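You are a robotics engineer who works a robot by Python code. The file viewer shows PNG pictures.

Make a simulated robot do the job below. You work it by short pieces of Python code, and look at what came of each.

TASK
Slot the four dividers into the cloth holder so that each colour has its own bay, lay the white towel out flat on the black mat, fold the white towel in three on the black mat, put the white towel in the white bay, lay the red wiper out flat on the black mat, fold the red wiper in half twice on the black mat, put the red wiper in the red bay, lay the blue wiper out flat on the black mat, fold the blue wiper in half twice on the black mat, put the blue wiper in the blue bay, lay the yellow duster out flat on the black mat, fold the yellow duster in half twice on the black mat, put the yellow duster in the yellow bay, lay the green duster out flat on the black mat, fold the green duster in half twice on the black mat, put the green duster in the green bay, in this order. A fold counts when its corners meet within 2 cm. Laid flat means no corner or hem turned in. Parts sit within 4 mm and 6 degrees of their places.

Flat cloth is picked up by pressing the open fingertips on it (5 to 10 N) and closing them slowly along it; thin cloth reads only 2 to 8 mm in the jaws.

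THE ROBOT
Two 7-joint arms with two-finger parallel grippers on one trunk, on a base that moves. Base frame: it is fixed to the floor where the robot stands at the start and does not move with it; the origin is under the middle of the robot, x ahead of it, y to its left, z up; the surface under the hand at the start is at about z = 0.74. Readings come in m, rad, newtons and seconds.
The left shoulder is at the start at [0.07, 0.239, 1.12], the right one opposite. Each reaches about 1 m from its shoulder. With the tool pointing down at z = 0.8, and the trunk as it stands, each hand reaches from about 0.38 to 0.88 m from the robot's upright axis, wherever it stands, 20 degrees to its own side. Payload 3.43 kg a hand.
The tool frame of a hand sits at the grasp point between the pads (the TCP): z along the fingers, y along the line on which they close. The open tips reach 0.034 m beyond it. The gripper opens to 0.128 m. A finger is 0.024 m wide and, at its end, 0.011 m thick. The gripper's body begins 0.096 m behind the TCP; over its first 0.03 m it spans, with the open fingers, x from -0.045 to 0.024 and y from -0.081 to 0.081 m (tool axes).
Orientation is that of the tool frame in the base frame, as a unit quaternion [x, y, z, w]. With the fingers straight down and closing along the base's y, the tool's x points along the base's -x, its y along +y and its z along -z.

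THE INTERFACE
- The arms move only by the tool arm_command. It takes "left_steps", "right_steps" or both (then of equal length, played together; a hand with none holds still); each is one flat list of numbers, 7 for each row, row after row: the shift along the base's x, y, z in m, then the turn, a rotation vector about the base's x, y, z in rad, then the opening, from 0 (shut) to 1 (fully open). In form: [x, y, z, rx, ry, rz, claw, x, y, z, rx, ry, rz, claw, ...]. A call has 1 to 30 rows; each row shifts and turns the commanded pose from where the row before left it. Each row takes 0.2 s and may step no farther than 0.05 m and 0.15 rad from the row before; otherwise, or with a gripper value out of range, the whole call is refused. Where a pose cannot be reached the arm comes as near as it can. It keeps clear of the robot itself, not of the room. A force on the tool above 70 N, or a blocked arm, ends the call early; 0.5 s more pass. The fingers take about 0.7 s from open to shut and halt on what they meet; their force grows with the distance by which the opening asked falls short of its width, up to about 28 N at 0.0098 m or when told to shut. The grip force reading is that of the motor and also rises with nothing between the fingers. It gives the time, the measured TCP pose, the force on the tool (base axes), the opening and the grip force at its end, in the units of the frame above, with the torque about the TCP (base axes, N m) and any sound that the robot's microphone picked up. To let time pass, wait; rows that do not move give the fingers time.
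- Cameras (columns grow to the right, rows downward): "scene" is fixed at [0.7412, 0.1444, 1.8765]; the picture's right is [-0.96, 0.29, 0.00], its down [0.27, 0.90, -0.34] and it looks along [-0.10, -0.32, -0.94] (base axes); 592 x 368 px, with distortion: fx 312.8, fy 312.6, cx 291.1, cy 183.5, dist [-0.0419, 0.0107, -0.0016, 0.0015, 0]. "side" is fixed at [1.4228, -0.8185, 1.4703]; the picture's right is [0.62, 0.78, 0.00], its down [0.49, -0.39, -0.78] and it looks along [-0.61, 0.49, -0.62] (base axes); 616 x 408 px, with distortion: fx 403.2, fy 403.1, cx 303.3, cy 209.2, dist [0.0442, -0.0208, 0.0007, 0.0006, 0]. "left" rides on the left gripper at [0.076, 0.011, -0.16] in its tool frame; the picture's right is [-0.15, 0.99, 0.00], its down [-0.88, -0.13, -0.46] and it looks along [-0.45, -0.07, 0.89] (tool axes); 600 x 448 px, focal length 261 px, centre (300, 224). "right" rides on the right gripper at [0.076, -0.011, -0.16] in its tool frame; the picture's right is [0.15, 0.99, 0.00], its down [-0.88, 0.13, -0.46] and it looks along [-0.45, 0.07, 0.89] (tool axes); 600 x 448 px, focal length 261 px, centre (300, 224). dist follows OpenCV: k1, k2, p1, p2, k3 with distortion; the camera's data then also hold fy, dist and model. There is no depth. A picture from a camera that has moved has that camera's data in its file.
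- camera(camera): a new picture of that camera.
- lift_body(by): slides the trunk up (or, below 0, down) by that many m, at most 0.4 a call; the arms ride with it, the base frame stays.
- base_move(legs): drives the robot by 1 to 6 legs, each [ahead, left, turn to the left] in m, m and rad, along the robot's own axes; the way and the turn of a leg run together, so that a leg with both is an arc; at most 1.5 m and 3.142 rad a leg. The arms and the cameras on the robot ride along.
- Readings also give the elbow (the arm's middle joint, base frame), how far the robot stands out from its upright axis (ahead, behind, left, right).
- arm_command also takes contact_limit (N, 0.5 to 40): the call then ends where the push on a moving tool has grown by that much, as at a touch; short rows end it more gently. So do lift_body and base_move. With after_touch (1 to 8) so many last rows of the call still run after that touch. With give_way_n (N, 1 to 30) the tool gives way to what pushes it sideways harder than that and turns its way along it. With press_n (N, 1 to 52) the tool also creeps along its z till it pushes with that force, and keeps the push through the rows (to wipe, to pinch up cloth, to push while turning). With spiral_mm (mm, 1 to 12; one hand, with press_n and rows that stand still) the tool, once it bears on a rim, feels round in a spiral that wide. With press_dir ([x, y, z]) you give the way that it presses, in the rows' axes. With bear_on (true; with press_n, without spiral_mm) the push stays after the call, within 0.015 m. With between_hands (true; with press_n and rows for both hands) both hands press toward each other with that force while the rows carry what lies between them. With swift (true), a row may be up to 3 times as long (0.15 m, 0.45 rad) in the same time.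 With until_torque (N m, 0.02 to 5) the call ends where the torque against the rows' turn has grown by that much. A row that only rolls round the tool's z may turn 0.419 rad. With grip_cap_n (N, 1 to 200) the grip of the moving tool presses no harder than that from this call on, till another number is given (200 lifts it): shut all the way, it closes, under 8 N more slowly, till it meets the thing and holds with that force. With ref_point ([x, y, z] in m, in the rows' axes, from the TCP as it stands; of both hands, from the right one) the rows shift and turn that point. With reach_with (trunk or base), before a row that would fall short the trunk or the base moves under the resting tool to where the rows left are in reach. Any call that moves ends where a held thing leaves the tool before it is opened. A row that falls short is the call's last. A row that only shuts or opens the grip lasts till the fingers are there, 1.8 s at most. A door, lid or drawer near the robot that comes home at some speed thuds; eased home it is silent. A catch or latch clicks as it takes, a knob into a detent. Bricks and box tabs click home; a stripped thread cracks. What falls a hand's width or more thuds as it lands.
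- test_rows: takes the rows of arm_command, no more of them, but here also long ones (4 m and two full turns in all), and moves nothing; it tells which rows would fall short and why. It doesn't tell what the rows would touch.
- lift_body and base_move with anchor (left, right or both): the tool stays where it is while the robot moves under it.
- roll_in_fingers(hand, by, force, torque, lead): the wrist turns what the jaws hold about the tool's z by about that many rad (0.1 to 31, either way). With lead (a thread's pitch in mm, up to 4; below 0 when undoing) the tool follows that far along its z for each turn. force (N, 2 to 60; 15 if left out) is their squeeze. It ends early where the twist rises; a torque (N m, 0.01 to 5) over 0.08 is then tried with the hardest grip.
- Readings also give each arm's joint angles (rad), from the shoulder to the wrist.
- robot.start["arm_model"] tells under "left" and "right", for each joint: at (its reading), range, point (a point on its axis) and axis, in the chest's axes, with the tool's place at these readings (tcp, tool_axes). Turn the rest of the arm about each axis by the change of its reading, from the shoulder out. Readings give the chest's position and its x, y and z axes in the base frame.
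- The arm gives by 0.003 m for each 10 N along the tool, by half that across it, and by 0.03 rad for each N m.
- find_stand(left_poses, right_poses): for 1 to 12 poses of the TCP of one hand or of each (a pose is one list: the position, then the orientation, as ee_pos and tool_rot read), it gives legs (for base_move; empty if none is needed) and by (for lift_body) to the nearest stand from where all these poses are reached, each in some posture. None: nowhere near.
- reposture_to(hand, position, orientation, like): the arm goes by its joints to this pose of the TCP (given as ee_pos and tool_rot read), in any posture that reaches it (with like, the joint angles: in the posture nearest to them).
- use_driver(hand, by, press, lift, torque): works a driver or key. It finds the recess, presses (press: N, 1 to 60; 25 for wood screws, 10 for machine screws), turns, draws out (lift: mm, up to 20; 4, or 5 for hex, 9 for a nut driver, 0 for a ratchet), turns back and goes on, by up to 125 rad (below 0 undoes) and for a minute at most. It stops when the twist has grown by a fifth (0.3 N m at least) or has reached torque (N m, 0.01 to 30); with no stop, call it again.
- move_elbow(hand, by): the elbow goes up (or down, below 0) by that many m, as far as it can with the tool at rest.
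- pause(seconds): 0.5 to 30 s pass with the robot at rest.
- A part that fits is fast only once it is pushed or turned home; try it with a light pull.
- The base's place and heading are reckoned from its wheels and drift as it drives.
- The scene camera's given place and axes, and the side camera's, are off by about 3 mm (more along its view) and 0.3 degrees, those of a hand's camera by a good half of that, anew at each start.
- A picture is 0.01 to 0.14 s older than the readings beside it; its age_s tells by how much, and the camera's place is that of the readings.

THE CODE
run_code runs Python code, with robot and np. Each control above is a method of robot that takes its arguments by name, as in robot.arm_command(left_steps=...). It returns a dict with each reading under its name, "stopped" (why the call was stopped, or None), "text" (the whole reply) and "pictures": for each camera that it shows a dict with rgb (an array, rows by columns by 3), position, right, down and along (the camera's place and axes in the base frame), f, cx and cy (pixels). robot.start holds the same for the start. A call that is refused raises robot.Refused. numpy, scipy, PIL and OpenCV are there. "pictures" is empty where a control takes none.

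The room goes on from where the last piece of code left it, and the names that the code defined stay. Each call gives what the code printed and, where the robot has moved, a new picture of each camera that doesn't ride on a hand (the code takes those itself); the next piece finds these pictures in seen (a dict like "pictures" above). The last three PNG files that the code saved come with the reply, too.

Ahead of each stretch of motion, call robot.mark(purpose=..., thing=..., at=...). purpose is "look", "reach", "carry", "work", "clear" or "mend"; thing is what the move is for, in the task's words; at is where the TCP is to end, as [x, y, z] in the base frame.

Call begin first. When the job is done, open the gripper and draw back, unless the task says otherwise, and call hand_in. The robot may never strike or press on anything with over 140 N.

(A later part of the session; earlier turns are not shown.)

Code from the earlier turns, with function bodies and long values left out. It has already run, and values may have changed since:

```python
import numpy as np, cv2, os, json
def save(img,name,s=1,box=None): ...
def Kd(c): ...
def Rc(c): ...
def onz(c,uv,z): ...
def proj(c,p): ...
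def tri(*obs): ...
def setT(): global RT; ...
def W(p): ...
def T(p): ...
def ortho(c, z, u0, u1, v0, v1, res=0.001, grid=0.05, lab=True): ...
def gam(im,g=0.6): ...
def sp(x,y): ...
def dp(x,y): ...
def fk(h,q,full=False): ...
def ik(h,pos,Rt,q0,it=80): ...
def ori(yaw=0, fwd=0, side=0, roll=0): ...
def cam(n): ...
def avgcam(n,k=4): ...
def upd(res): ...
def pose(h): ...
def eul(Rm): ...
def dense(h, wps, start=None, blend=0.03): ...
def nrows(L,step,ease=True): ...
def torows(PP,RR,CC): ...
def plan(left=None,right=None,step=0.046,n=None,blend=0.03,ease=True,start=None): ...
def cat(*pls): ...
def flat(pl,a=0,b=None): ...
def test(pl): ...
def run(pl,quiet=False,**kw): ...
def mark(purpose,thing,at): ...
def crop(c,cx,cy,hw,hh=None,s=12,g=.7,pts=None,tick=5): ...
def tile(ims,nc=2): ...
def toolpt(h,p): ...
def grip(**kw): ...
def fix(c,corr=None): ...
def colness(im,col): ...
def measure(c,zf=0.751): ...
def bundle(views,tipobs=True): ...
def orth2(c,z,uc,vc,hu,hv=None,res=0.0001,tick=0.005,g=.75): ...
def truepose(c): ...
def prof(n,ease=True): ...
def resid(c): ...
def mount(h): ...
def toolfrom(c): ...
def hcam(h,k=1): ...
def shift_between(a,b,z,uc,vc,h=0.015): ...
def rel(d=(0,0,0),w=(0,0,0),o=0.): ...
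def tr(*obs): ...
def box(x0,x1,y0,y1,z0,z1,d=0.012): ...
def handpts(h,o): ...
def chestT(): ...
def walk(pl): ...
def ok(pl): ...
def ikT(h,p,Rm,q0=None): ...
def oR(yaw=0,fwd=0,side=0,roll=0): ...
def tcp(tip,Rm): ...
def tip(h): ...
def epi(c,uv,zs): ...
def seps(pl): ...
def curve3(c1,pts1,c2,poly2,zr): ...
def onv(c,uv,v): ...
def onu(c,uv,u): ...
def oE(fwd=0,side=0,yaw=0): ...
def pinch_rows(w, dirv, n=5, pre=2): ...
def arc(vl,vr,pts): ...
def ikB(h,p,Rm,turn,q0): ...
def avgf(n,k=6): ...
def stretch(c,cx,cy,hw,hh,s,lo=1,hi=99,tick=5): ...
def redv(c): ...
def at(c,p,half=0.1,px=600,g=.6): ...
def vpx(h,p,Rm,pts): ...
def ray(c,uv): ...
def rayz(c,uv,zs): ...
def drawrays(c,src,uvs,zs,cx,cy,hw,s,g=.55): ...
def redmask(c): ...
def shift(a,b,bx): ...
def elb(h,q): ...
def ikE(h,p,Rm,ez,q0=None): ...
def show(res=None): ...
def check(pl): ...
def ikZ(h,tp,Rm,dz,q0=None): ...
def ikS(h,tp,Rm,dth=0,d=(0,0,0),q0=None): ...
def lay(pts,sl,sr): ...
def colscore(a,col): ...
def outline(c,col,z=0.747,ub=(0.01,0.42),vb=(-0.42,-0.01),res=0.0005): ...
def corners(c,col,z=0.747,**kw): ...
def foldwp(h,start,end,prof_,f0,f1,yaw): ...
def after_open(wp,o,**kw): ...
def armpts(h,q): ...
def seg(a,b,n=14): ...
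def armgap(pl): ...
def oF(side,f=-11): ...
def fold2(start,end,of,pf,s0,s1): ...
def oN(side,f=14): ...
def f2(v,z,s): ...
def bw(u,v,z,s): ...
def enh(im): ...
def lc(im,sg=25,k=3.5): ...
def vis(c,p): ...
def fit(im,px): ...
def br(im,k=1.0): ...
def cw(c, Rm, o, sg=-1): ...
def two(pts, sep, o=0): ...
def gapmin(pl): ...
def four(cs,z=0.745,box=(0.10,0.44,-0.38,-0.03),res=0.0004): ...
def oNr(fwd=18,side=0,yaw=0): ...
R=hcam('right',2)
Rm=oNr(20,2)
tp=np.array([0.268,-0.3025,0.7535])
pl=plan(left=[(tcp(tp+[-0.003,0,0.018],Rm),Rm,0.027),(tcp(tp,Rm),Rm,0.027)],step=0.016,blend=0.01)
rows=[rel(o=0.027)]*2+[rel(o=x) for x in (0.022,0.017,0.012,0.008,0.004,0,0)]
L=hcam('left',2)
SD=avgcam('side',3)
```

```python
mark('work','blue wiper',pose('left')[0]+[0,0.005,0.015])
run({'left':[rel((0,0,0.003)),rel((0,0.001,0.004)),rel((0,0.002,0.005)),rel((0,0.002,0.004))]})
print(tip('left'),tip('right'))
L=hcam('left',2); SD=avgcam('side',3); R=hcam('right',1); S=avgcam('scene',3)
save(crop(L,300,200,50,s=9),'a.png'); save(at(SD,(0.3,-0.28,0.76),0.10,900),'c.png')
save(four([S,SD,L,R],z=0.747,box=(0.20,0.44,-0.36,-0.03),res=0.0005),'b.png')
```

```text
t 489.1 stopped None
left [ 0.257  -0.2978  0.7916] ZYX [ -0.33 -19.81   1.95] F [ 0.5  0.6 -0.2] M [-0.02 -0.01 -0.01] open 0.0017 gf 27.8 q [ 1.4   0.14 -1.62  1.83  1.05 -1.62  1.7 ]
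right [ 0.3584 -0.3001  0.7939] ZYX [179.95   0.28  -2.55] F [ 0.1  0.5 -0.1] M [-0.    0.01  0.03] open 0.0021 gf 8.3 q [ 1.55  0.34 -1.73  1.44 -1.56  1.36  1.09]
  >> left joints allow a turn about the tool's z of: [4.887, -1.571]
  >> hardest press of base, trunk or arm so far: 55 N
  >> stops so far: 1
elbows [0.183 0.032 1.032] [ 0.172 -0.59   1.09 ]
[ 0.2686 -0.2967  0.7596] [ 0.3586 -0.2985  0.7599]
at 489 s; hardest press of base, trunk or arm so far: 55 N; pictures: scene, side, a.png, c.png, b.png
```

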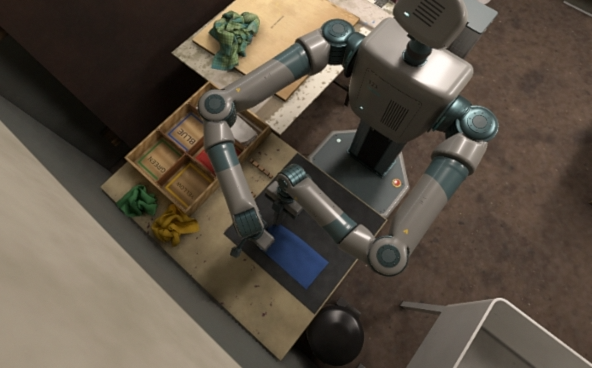

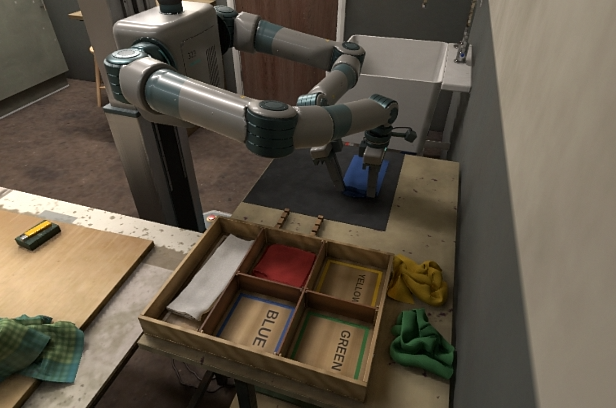

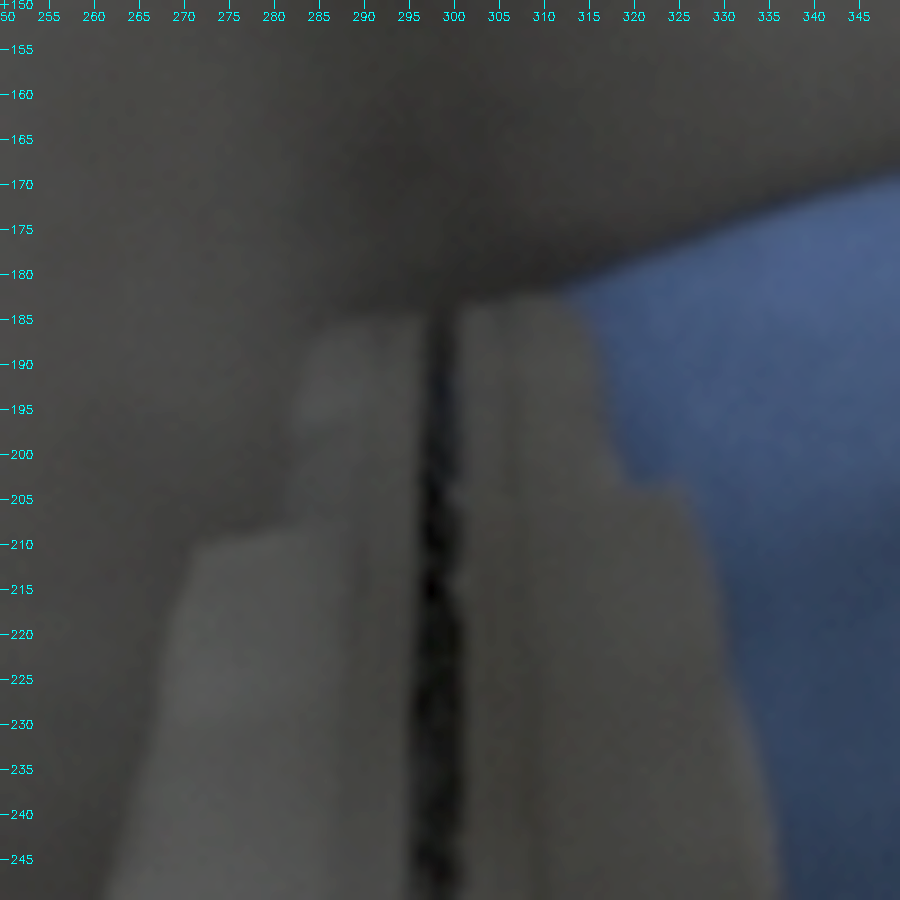

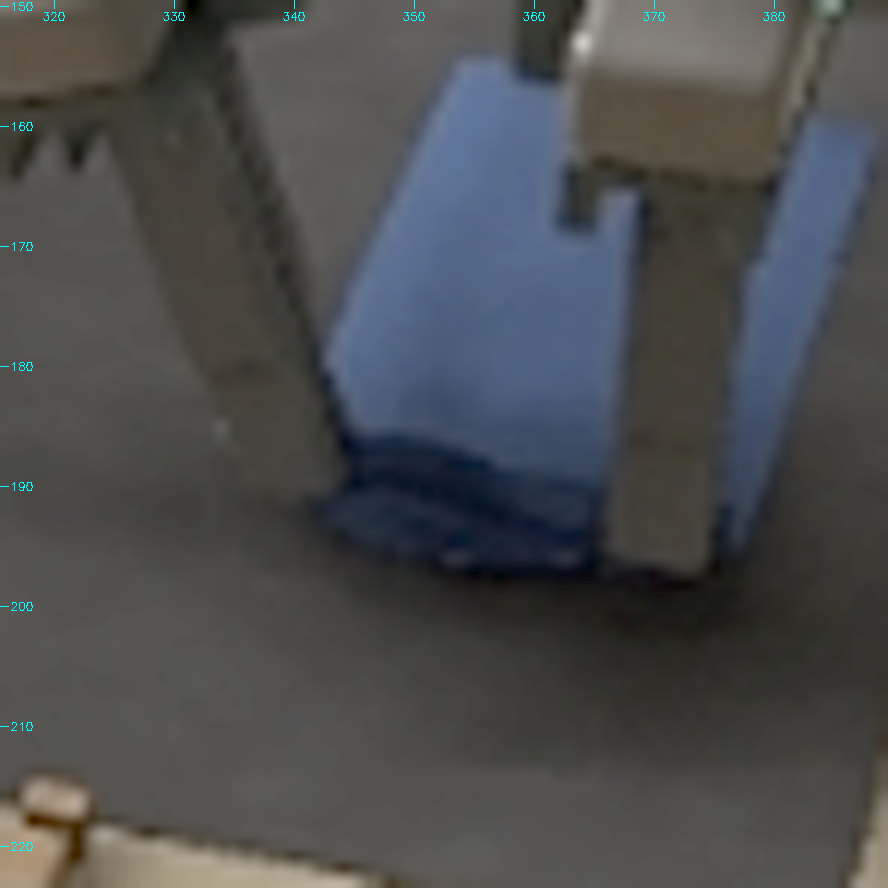

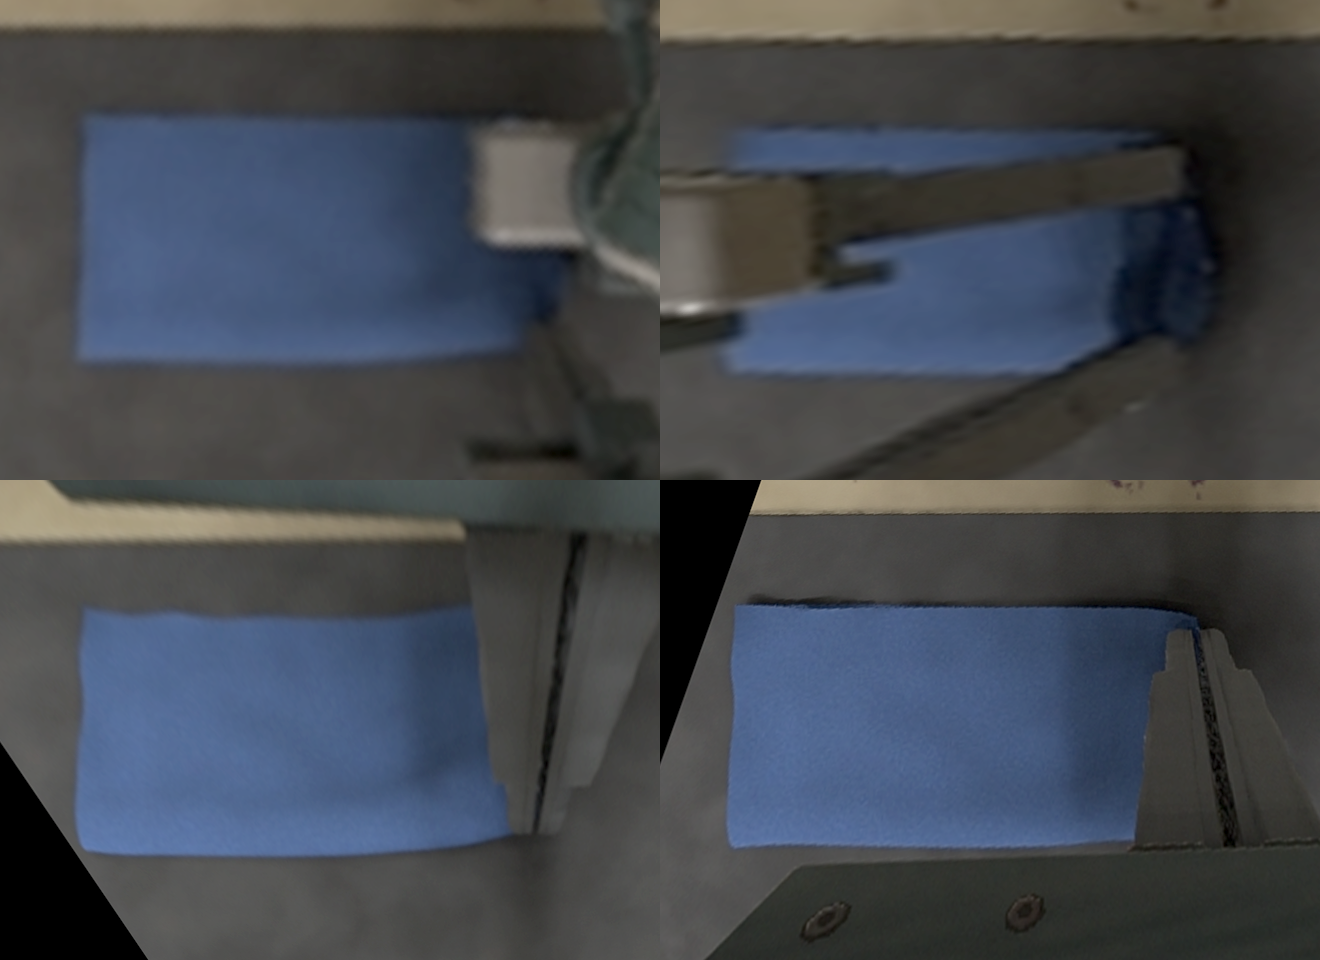

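```python
def fold2wp(vend,sR=-5,sL=-15,uL=0.266,uR=0.3595,prof_=((0.14,0.797),(0.38,0.826),(0.62,0.826),(0.85,0.797),(1,0.764))):
    tl,tr_=tip('left'),tip('right'); wl=[];wr=[]
    for t,z in prof_:
        Rl=oNr(20,2+(sL-2)*t); Rr=oR(0,0,2.5+(sR-2.5)*t)
        wl.append((tcp((tl[0]+(uL-tl[0])*t,tl[1]+(vend-tl[1])*t,z),Rl),Rl,0))
        wr.append((tcp((tr_[0]+(uR-tr_[0])*t,tr_[1]+(vend-tr_[1])*t,z),Rr),Rr,0))
    return wl,wr
for sR,sL in ((-5,-5),(-5,-15),(-12,-15)):
    wl,wr=fold2wp(-0.078,sR,sL)
    pl=plan(left=wl,right=wr,step=0.026)
    print(sR,sL,len(pl['left']),ok(pl),armgap(pl),gapmin(pl),seps(pl))
```

```text
hands apart (0.046, 0) max u {'left': 0.28, 'right': 0.46} body z {'left': 0.869, 'right': 0.886} finger z {'left': 0.755, 'right': 0.759}
 | left elbow z>=1.03 margin (0.35, 4) q [ 1.36  0.75 -1.57  2.16  1.03 -1.4   1.44] | right elbow z>=1.08 margin (0.12, 2) q [ 1.53 -0.29 -1.76  0.76 -1.52  1.49  1.04]
rows 13 | every row is in reach
-5 -5 13 True [0.145 0.146 0.146 0.147 0.147 0.148 0.148 0.148 0.149 0.149 0.149 0.149 0.15  0.15 ] 0.045802852099924664 [0.09  0.09  0.09  0.091 0.091 0.091 0.092 0.092 0.092 0.093 0.093 0.093 0.093 0.094]
hands apart (0.044, 13) max u {'left': 0.28, 'right': 0.46} body z {'left': 0.852, 'right': 0.886} finger z {'left': 0.755, 'right': 0.759}
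 | left elbow z>=1.02 margin (0.34, 4) q [ 1.29  0.86 -1.5   2.16  1.07 -1.21  1.31] | right elbow z>=1.08 margin (0.12, 2) q [ 1.53 -0.29 -1.76  0.76 -1.52  1.49  1.04]
rows 13 | every row is in reach
-5 -15 13 True [0.145 0.146 0.146 0.147 0.148 0.148 0.149 0.149 0.149 0.15  0.15  0.151 0.151 0.151] 0.043995394807575305 [0.09  0.09  0.09  0.091 0.091 0.091 0.092 0.092 0.092 0.093 0.093 0.093 0.093 0.093]
hands apart (0.042, 13) max u {'left': 0.28, 'right': 0.459} body z {'left': 0.852, 'right': 0.874} finger z {'left': 0.755, 'right': 0.759}
 | left elbow z>=1.02 margin (0.34, 4) q [ 1.29  0.86 -1.5   2.16  1.07 -1.21  1.31] | right elbow z>=1.06 margin (0.02, 2) q [ 1.44 -0.38 -1.57  0.6  -1.79  1.67  0.98]
rows 13 | every row is in reach
-12 -15 13 True [0.145 0.146 0.146 0.147 0.147 0.148 0.148 0.148 0.148 0.148 0.148 0.148 0.148 0.147] 0.042316777855940776 [0.09  0.09  0.09  0.091 0.091 0.091 0.092 0.092 0.092 0.093 0.093 0.093 0.093 0.093]
at 489 s; hardest press of base, trunk or arm so far: 55 N; pictures: scene, side
```

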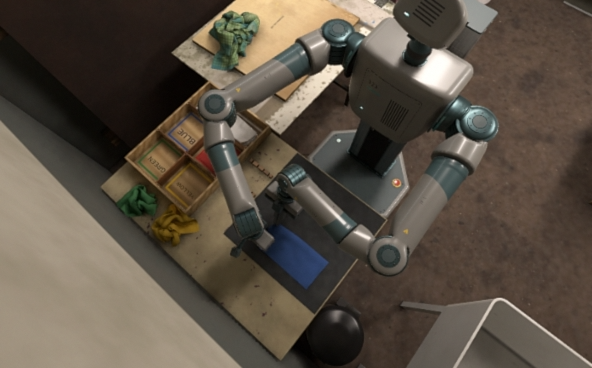

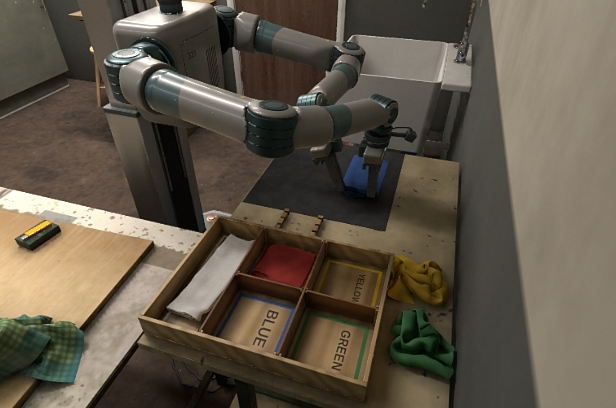

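```python
wl,wr=fold2wp(-0.079,-6,-12)
pl=plan(left=wl,right=wr,step=0.024)
assert ok(pl)
mark('work','blue wiper',wr[-1][0])
run(pl)
print(tip('left'),tip('right'))
L=hcam('left',2); SD=avgcam('side',3); R=hcam('right',1); S=avgcam('scene',3)
save(gam(R['rgb'],.7),'a.png',2); save(at(SD,(0.31,-0.14,0.76),0.12,900),'c.png')
save(four([S,SD,L,R],z=0.747,box=(0.22,0.42,-0.24,0.0),res=0.0004),'b.png')
```

```text
hands apart (0.045, 13) max u {'left': 0.28, 'right': 0.459} body z {'left': 0.857, 'right': 0.885} finger z {'left': 0.755, 'right': 0.759}
 | left elbow z>=1.03 margin (0.35, 4) q [ 1.31  0.83 -1.52  2.16  1.05 -1.27  1.35] | right elbow z>=1.08 margin (0.1, 2) q [ 1.53 -0.3  -1.77  0.74 -1.52  1.51  1.03]
rows 13 | every row is in reach
t 492.9 stopped None
left [ 0.2541 -0.0737  0.7967] ZYX [  0.38 -20.11 -11.51] F [ 0.8  0.1 -0.3] M [0.03 0.01 0.03] open 0.0017 gf 27.8 q [ 1.32  0.82 -1.51  2.18  1.04 -1.3   1.37]
right [ 0.3593 -0.0741  0.7976] ZYX [179.89   0.15   5.91] F [-0.2  0.2 -0.2] M [0. 0. 0.] open 0.0021 gf 8.4 q [ 1.53 -0.28 -1.76  0.78 -1.52  1.51  1.06]
  >> left joints allow a turn about the tool's z of: [4.887, -1.745]
  >> right joints allow a turn about the tool's z of: [1.92, -4.014]
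  >> hardest press of base, trunk or arm so far: 55 N
  >> stops so far: 1
elbows [0.069 0.296 1.025] [ 0.158 -0.326  1.082]
[ 0.2656 -0.0804  0.7654] [ 0.3594 -0.0776  0.7638]
at 493 s; hardest press of base, trunk or arm so far: 55 N; pictures: scene, side, a.png, c.png, b.png
```

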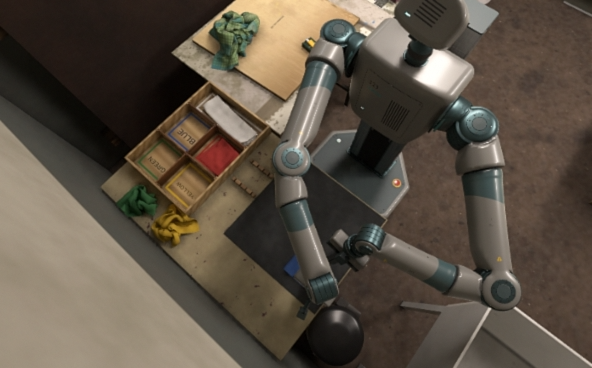

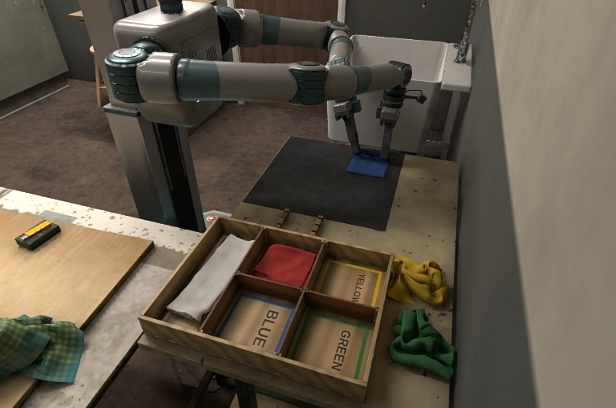

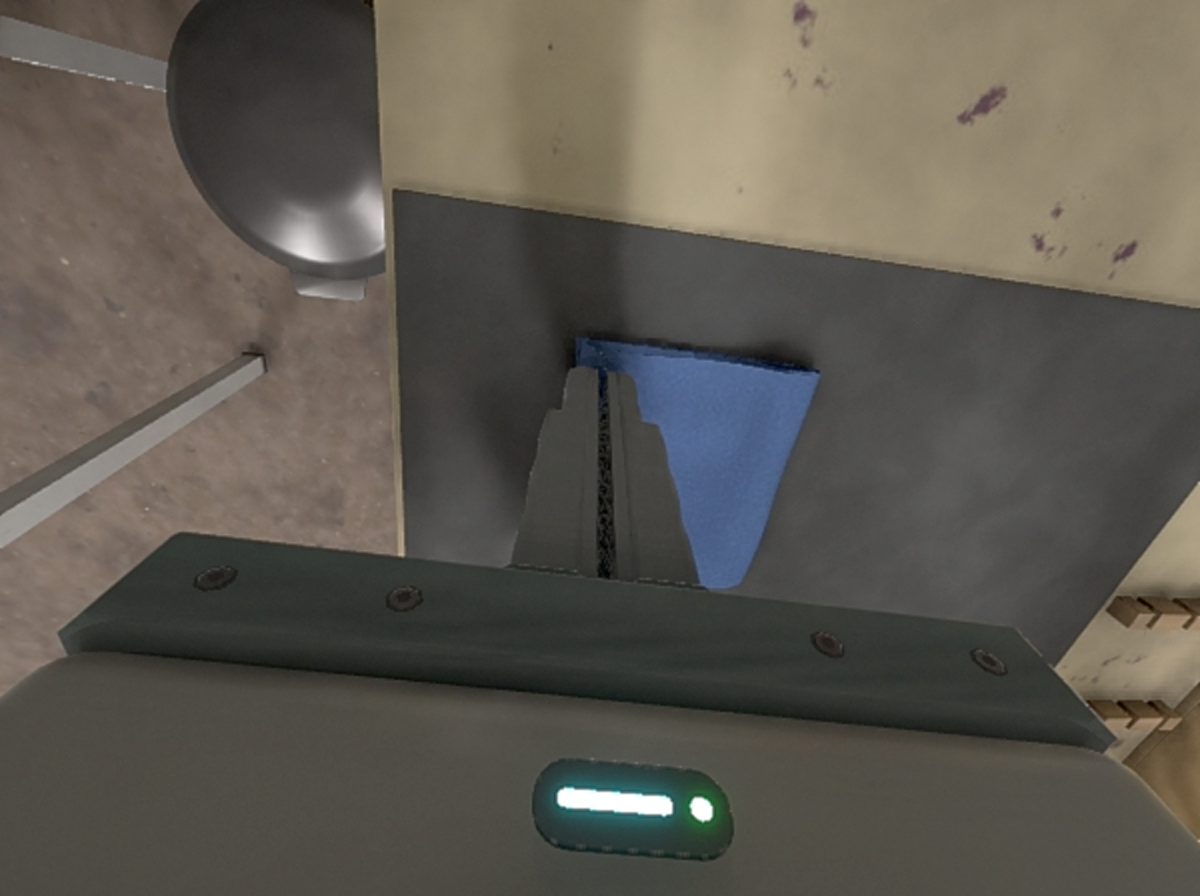

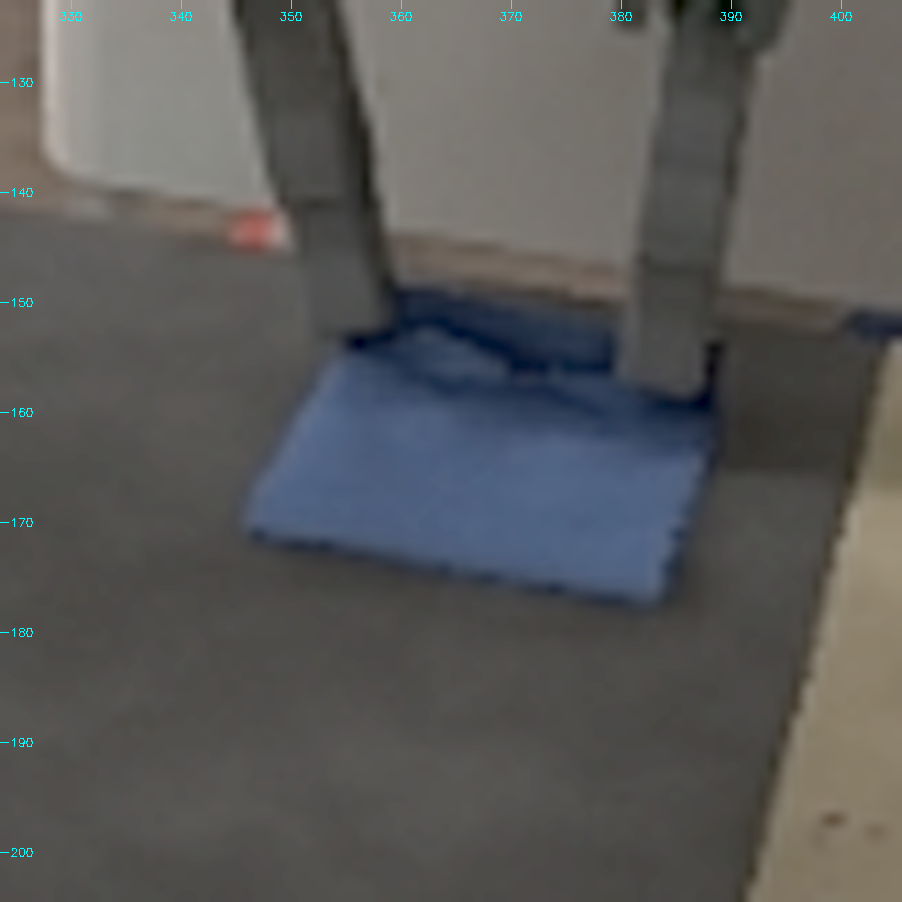

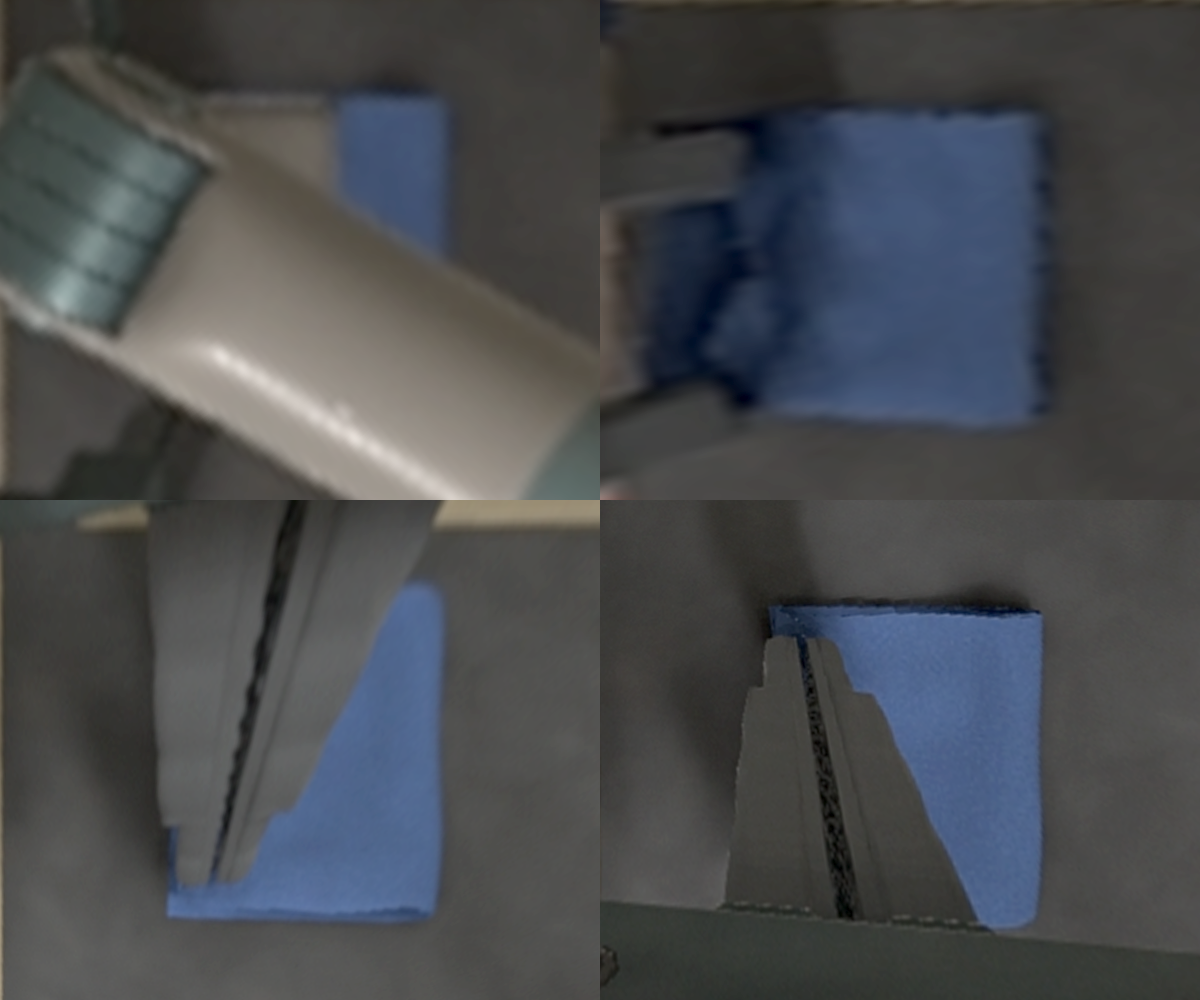

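```python
R=hcam('right',4); L=hcam('left',4)
save(crop(R,350,185,70,30,s=10,g=.6),'a.png')
print(proj(fix(L),W((0.257,-0.067,0.747))),proj(fix(L),W((0.257,-0.177,0.747))))
save(gam(L['rgb'],.7),'b.png',2)
save(crop(L,255,180,70,30,s=10,g=.6),'c.png')
print(tr((R,(409.5,186.5)),(SD,(383.5,176.5))))
```

```text
[317.1434 173.4248] [196.8761 183.2316]
(array([ 0.3753, -0.1745,  0.7499]), [0.03, 0.01])
at 493 s; hardest press of base, trunk or arm so far: 55 N; pictures: a.png, b.png, c.png
```

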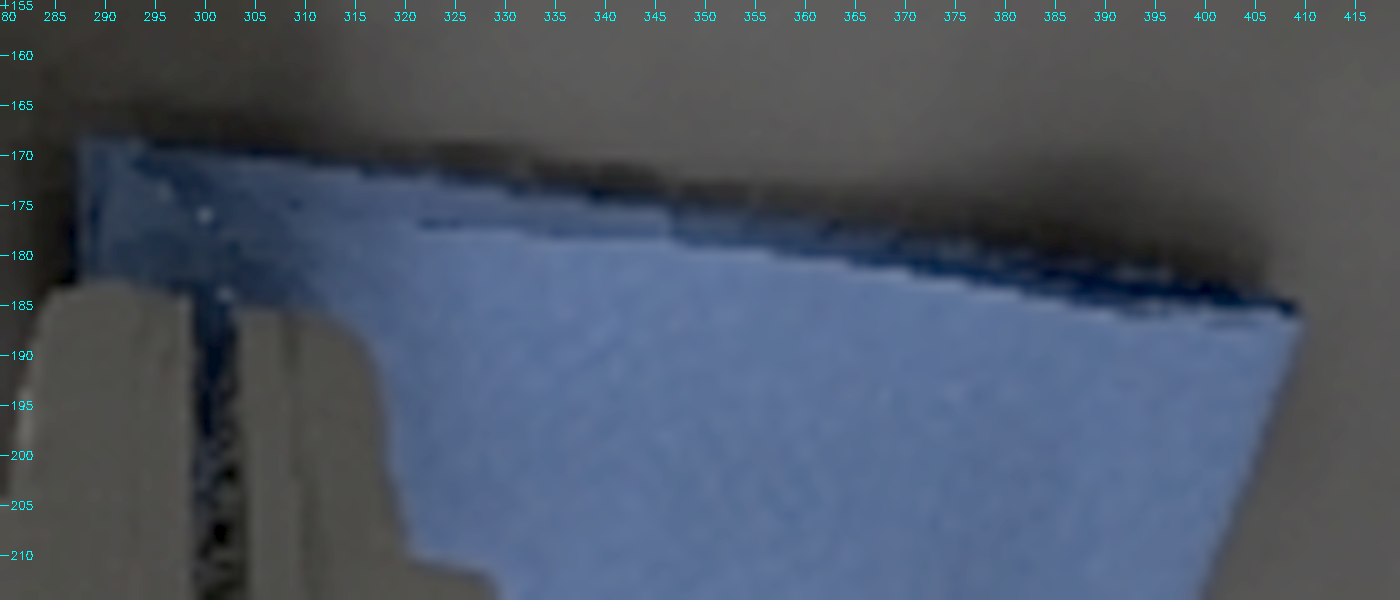

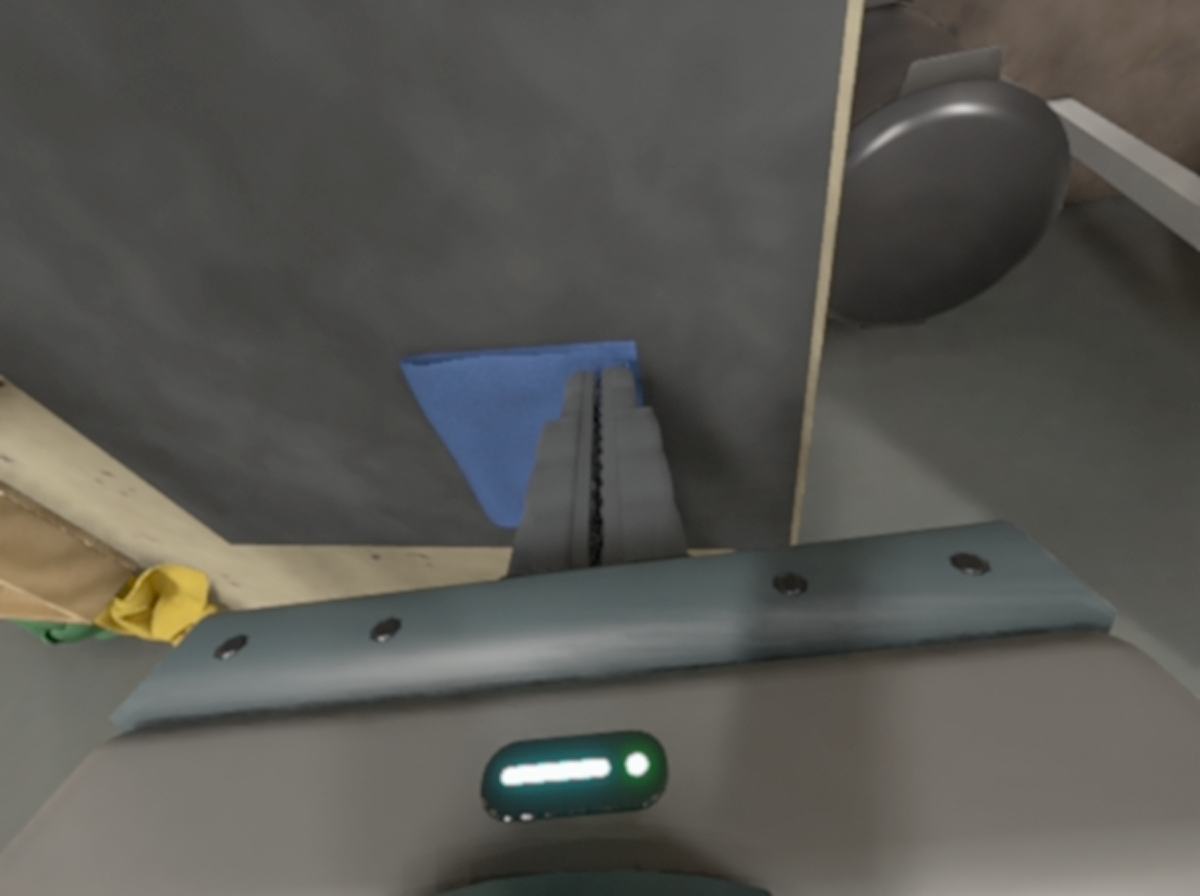

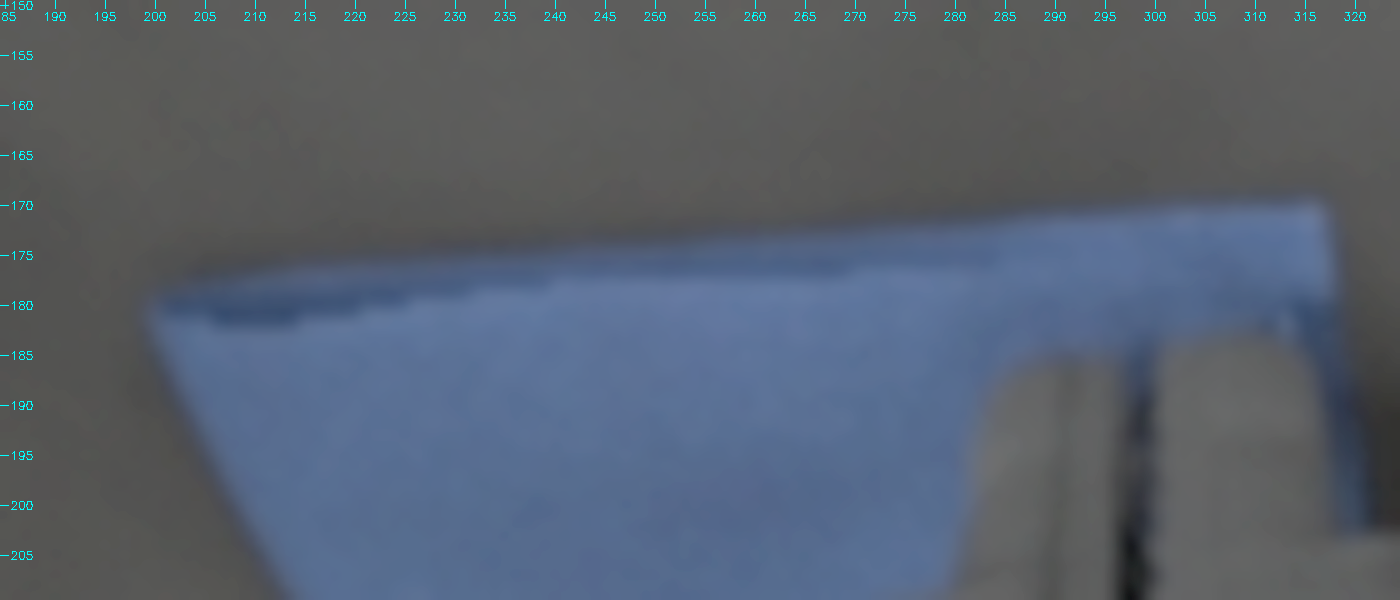

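```python
tl,tr_=tip('left'),tip('right'); Rl=oNr(20,-12); Rr=oR(0,0,-6)
wl=[(tcp((0.2655,v,z),Rl),Rl,0) for v,z in ((-0.092,0.777),(-0.103,0.776),(-0.097,0.764))]
wr=[(tcp((0.360,v,z),Rr),Rr,0) for v,z in ((-0.092,0.777),(-0.103,0.776),(-0.097,0.764))]
pl=plan(left=wl[:2],right=wr[:2],step=0.012,blend=0.008)
print(len(pl['left']),ok(pl))
mark('work','blue wiper',wr[1][0])
run(pl)
print(tip('left'),tip('right'))
L=hcam('left',2); SD=avgcam('side',3); R=hcam('right',2); S=avgcam('scene',3)
save(crop(R,340,185,80,40,s=8,g=.6),'a.png'); save(at(SD,(0.31,-0.14,0.76),0.12,900),'c.png')
save(four([S,SD,L,R],z=0.748,box=(0.22,0.42,-0.24,0.0),res=0.0004),'b.png')
```

```text
hands apart (0.046, 3) max u {'left': 0.278, 'right': 0.46} body z {'left': 0.859, 'right': 0.884} finger z {'left': 0.758, 'right': 0.762}
 | left elbow z>=1.02 margin (0.35, 4) q [ 1.33  0.76 -1.51  2.16  1.06 -1.32  1.4 ] | right elbow z>=1.08 margin (0.11, 2) q [ 1.55 -0.21 -1.75  0.87 -1.52  1.51  1.07]
rows 3 | every row is in reach
3 True
t 494.2 stopped None
left [ 0.2542 -0.0936  0.8078] ZYX [ -0.08 -19.95 -12.22] F [ 0.4  0.7 -0.3] M [0.01 0.01 0.  ] open 0.0017 gf 28.2 q [ 1.33  0.77 -1.5   2.18  1.06 -1.32  1.4 ]
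right [ 0.3602 -0.1001  0.8096] ZYX [179.89  -0.35   6.36] F [-0.2  0.2 -0.5] M [-0.02  0.05 -0.03] open 0.0021 gf 8.5 q [ 1.56 -0.21 -1.75  0.88 -1.52  1.52  1.09]
  >> left joints allow a turn about the tool's z of: [4.887, -2.094]
  >> right joints allow a turn about the tool's z of: [1.92, -4.014]
  >> hardest press of base, trunk or arm so far: 55 N
  >> stops so far: 1
elbows [0.083 0.281 1.025] [ 0.173 -0.353  1.094]
[ 0.2655 -0.1008  0.7766] [ 0.36   -0.1039  0.7758]
at 494 s; hardest press of base, trunk or arm so far: 55 N; pictures: scene, side, a.png, c.png, b.png
```

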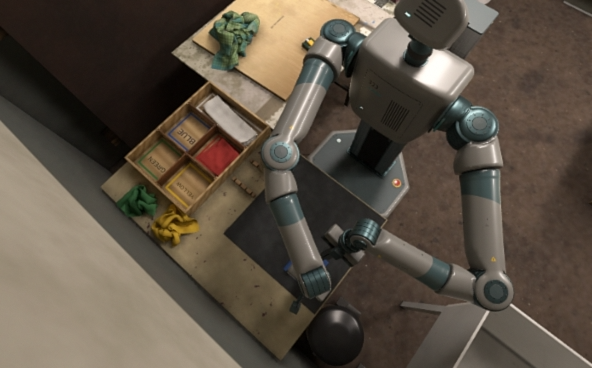

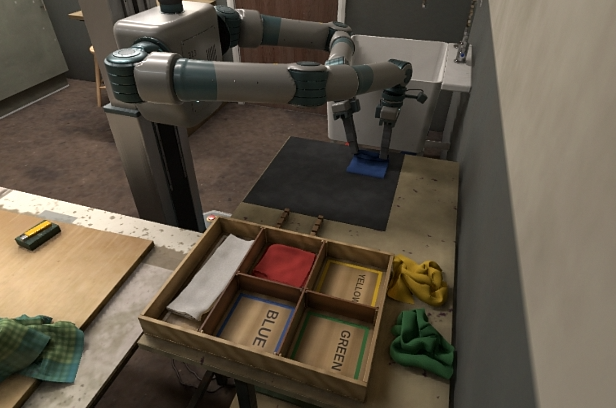

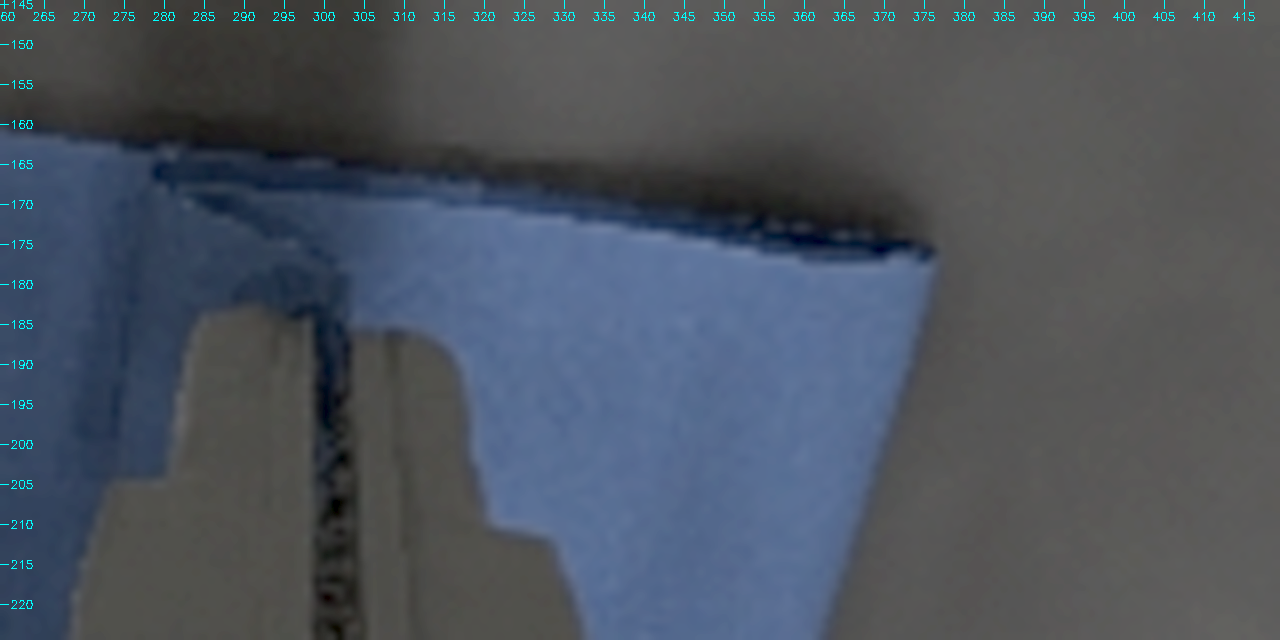

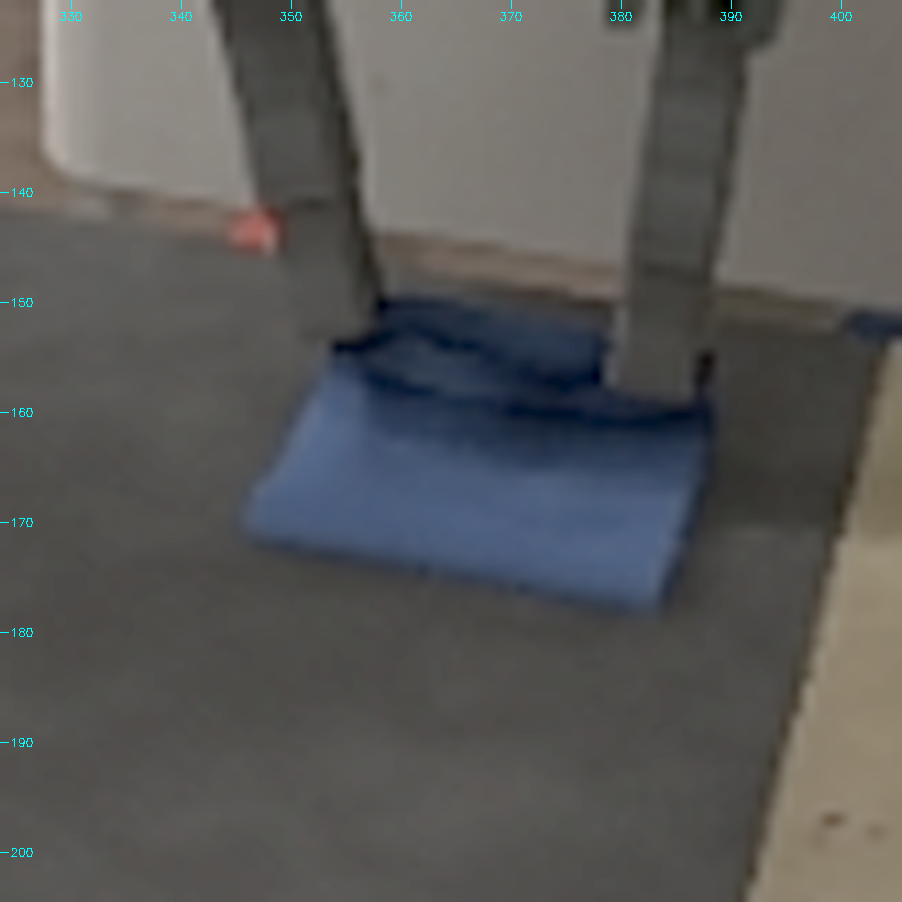

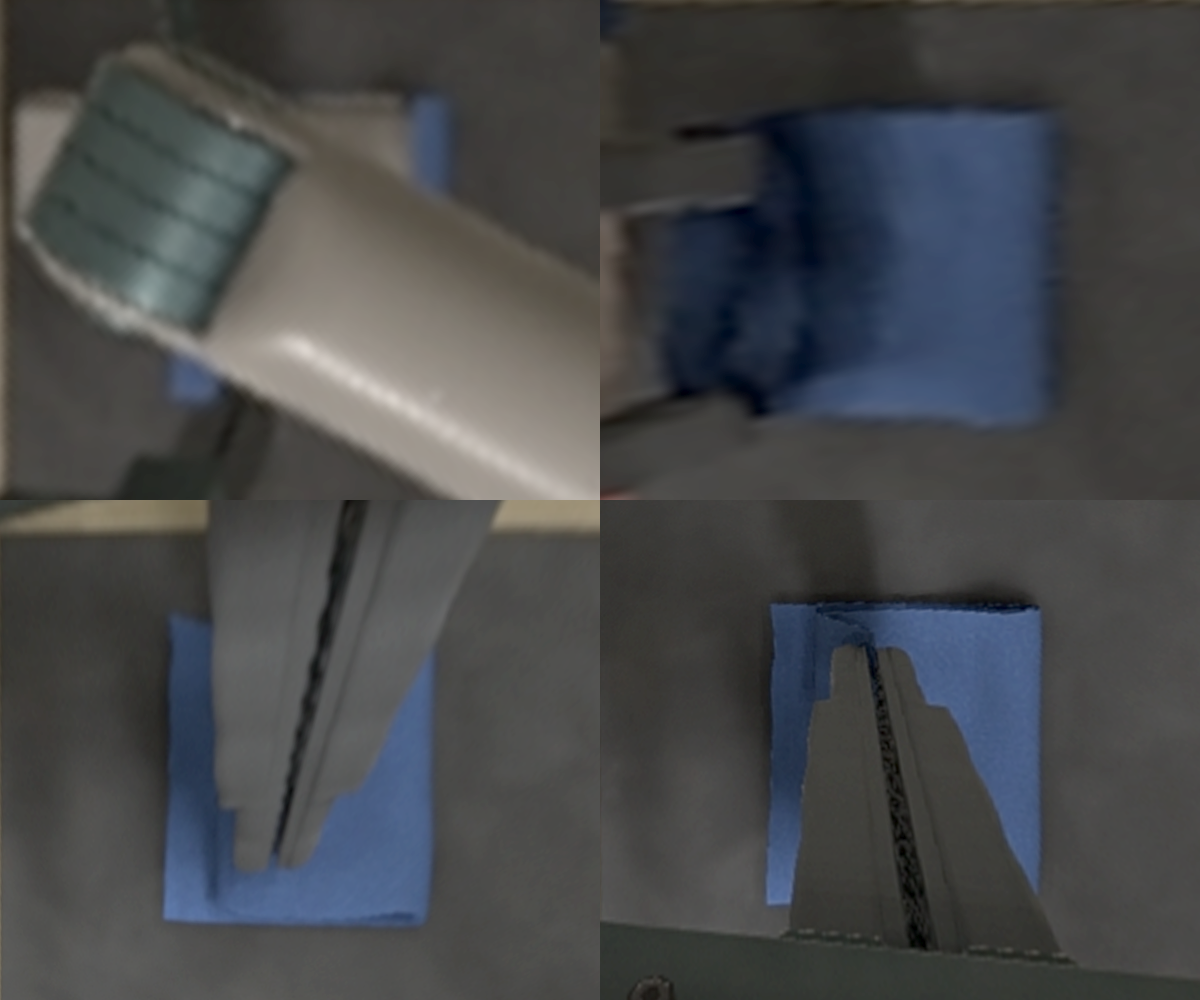

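```python
def f2(pts,uL=0.2665,uR=0.3595):
    wl=[];wr=[]
    for v,z,sl,sr in pts:
        Rl=oNr(20,sl); Rr=oR(0,0,sr)
        wl.append((tcp((uL,v,z),Rl),Rl,0)); wr.append((tcp((uR,v,z),Rr),Rr,0))
    return wl,wr
wl,wr=f2([(-0.135,0.815,-8,-4),(-0.18,0.835,-4,-2),(-0.225,0.826,0,0)])
pl=plan(left=wl,right=wr,step=0.026)
print(len(pl['left']),ok(pl),armgap(pl).min())
mark('mend','blue wiper',wr[-1][0])
run(pl)
print(tip('left'),tip('right'))
L=hcam('left',3); SD=avgcam('side',3); R=hcam('right',2); S=avgcam('scene',3)
save(np.vstack([crop(R,280,190,120,50,s=5,g=.6,tick=10),crop(L,330,190,120,50,s=5,g=.6,tick=10)]),'a.png'); save(at(SD,(0.31,-0.16,0.78),0.12,900),'c.png')
save(four([S,SD,L,R],z=0.746,box=(0.22,0.42,-0.28,-0.04),res=0.0004),'b.png')
```

```text
hands apart (0.046, 0) max u {'left': 0.278, 'right': 0.461} body z {'left': 0.869, 'right': 0.896} finger z {'left': 0.769, 'right': 0.774}
 | left elbow z>=1.03 margin (0.35, 4) q [ 1.48  0.33 -1.53  2.    1.15 -1.65  1.65] | right elbow z>=1.09 margin (0.18, 2) q [ 1.63  0.17 -1.69  1.31 -1.49  1.48  1.12]
rows 8 | every row is in reach
8 True 0.149
t 497.1 stopped None
left [ 0.256  -0.2265  0.8563] ZYX [  0.03 -20.05  -0.13] F [0.9 1.1 0.3] M [-0.04 -0.    0.  ] open 0.0017 gf 28.1 q [ 1.49  0.33 -1.54  2.02  1.15 -1.64  1.67]
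right [ 0.3598 -0.2254  0.8604] ZYX [-179.94   -0.22   -0.07] F [ 1.4  0.1 -0.2] M [ 0.    0.   -0.02] open 0.0021 gf 8.9 q [ 1.63  0.17 -1.68  1.32 -1.48  1.49  1.14]
  >> left joints allow a turn about the tool's z of: [4.887, -1.571]
  >> right joints allow a turn about the tool's z of: [1.92, -4.014]
  >> hardest press of base, trunk or arm so far: 55 N
  >> stops so far: 1
elbows [0.176 0.112 1.069] [ 0.18  -0.518  1.126]
[ 0.2676 -0.2266  0.8244] [ 0.3597 -0.2254  0.8264]
at 497 s; hardest press of base, trunk or arm so far: 55 N; pictures: scene, side, a.png, c.png, b.png
```

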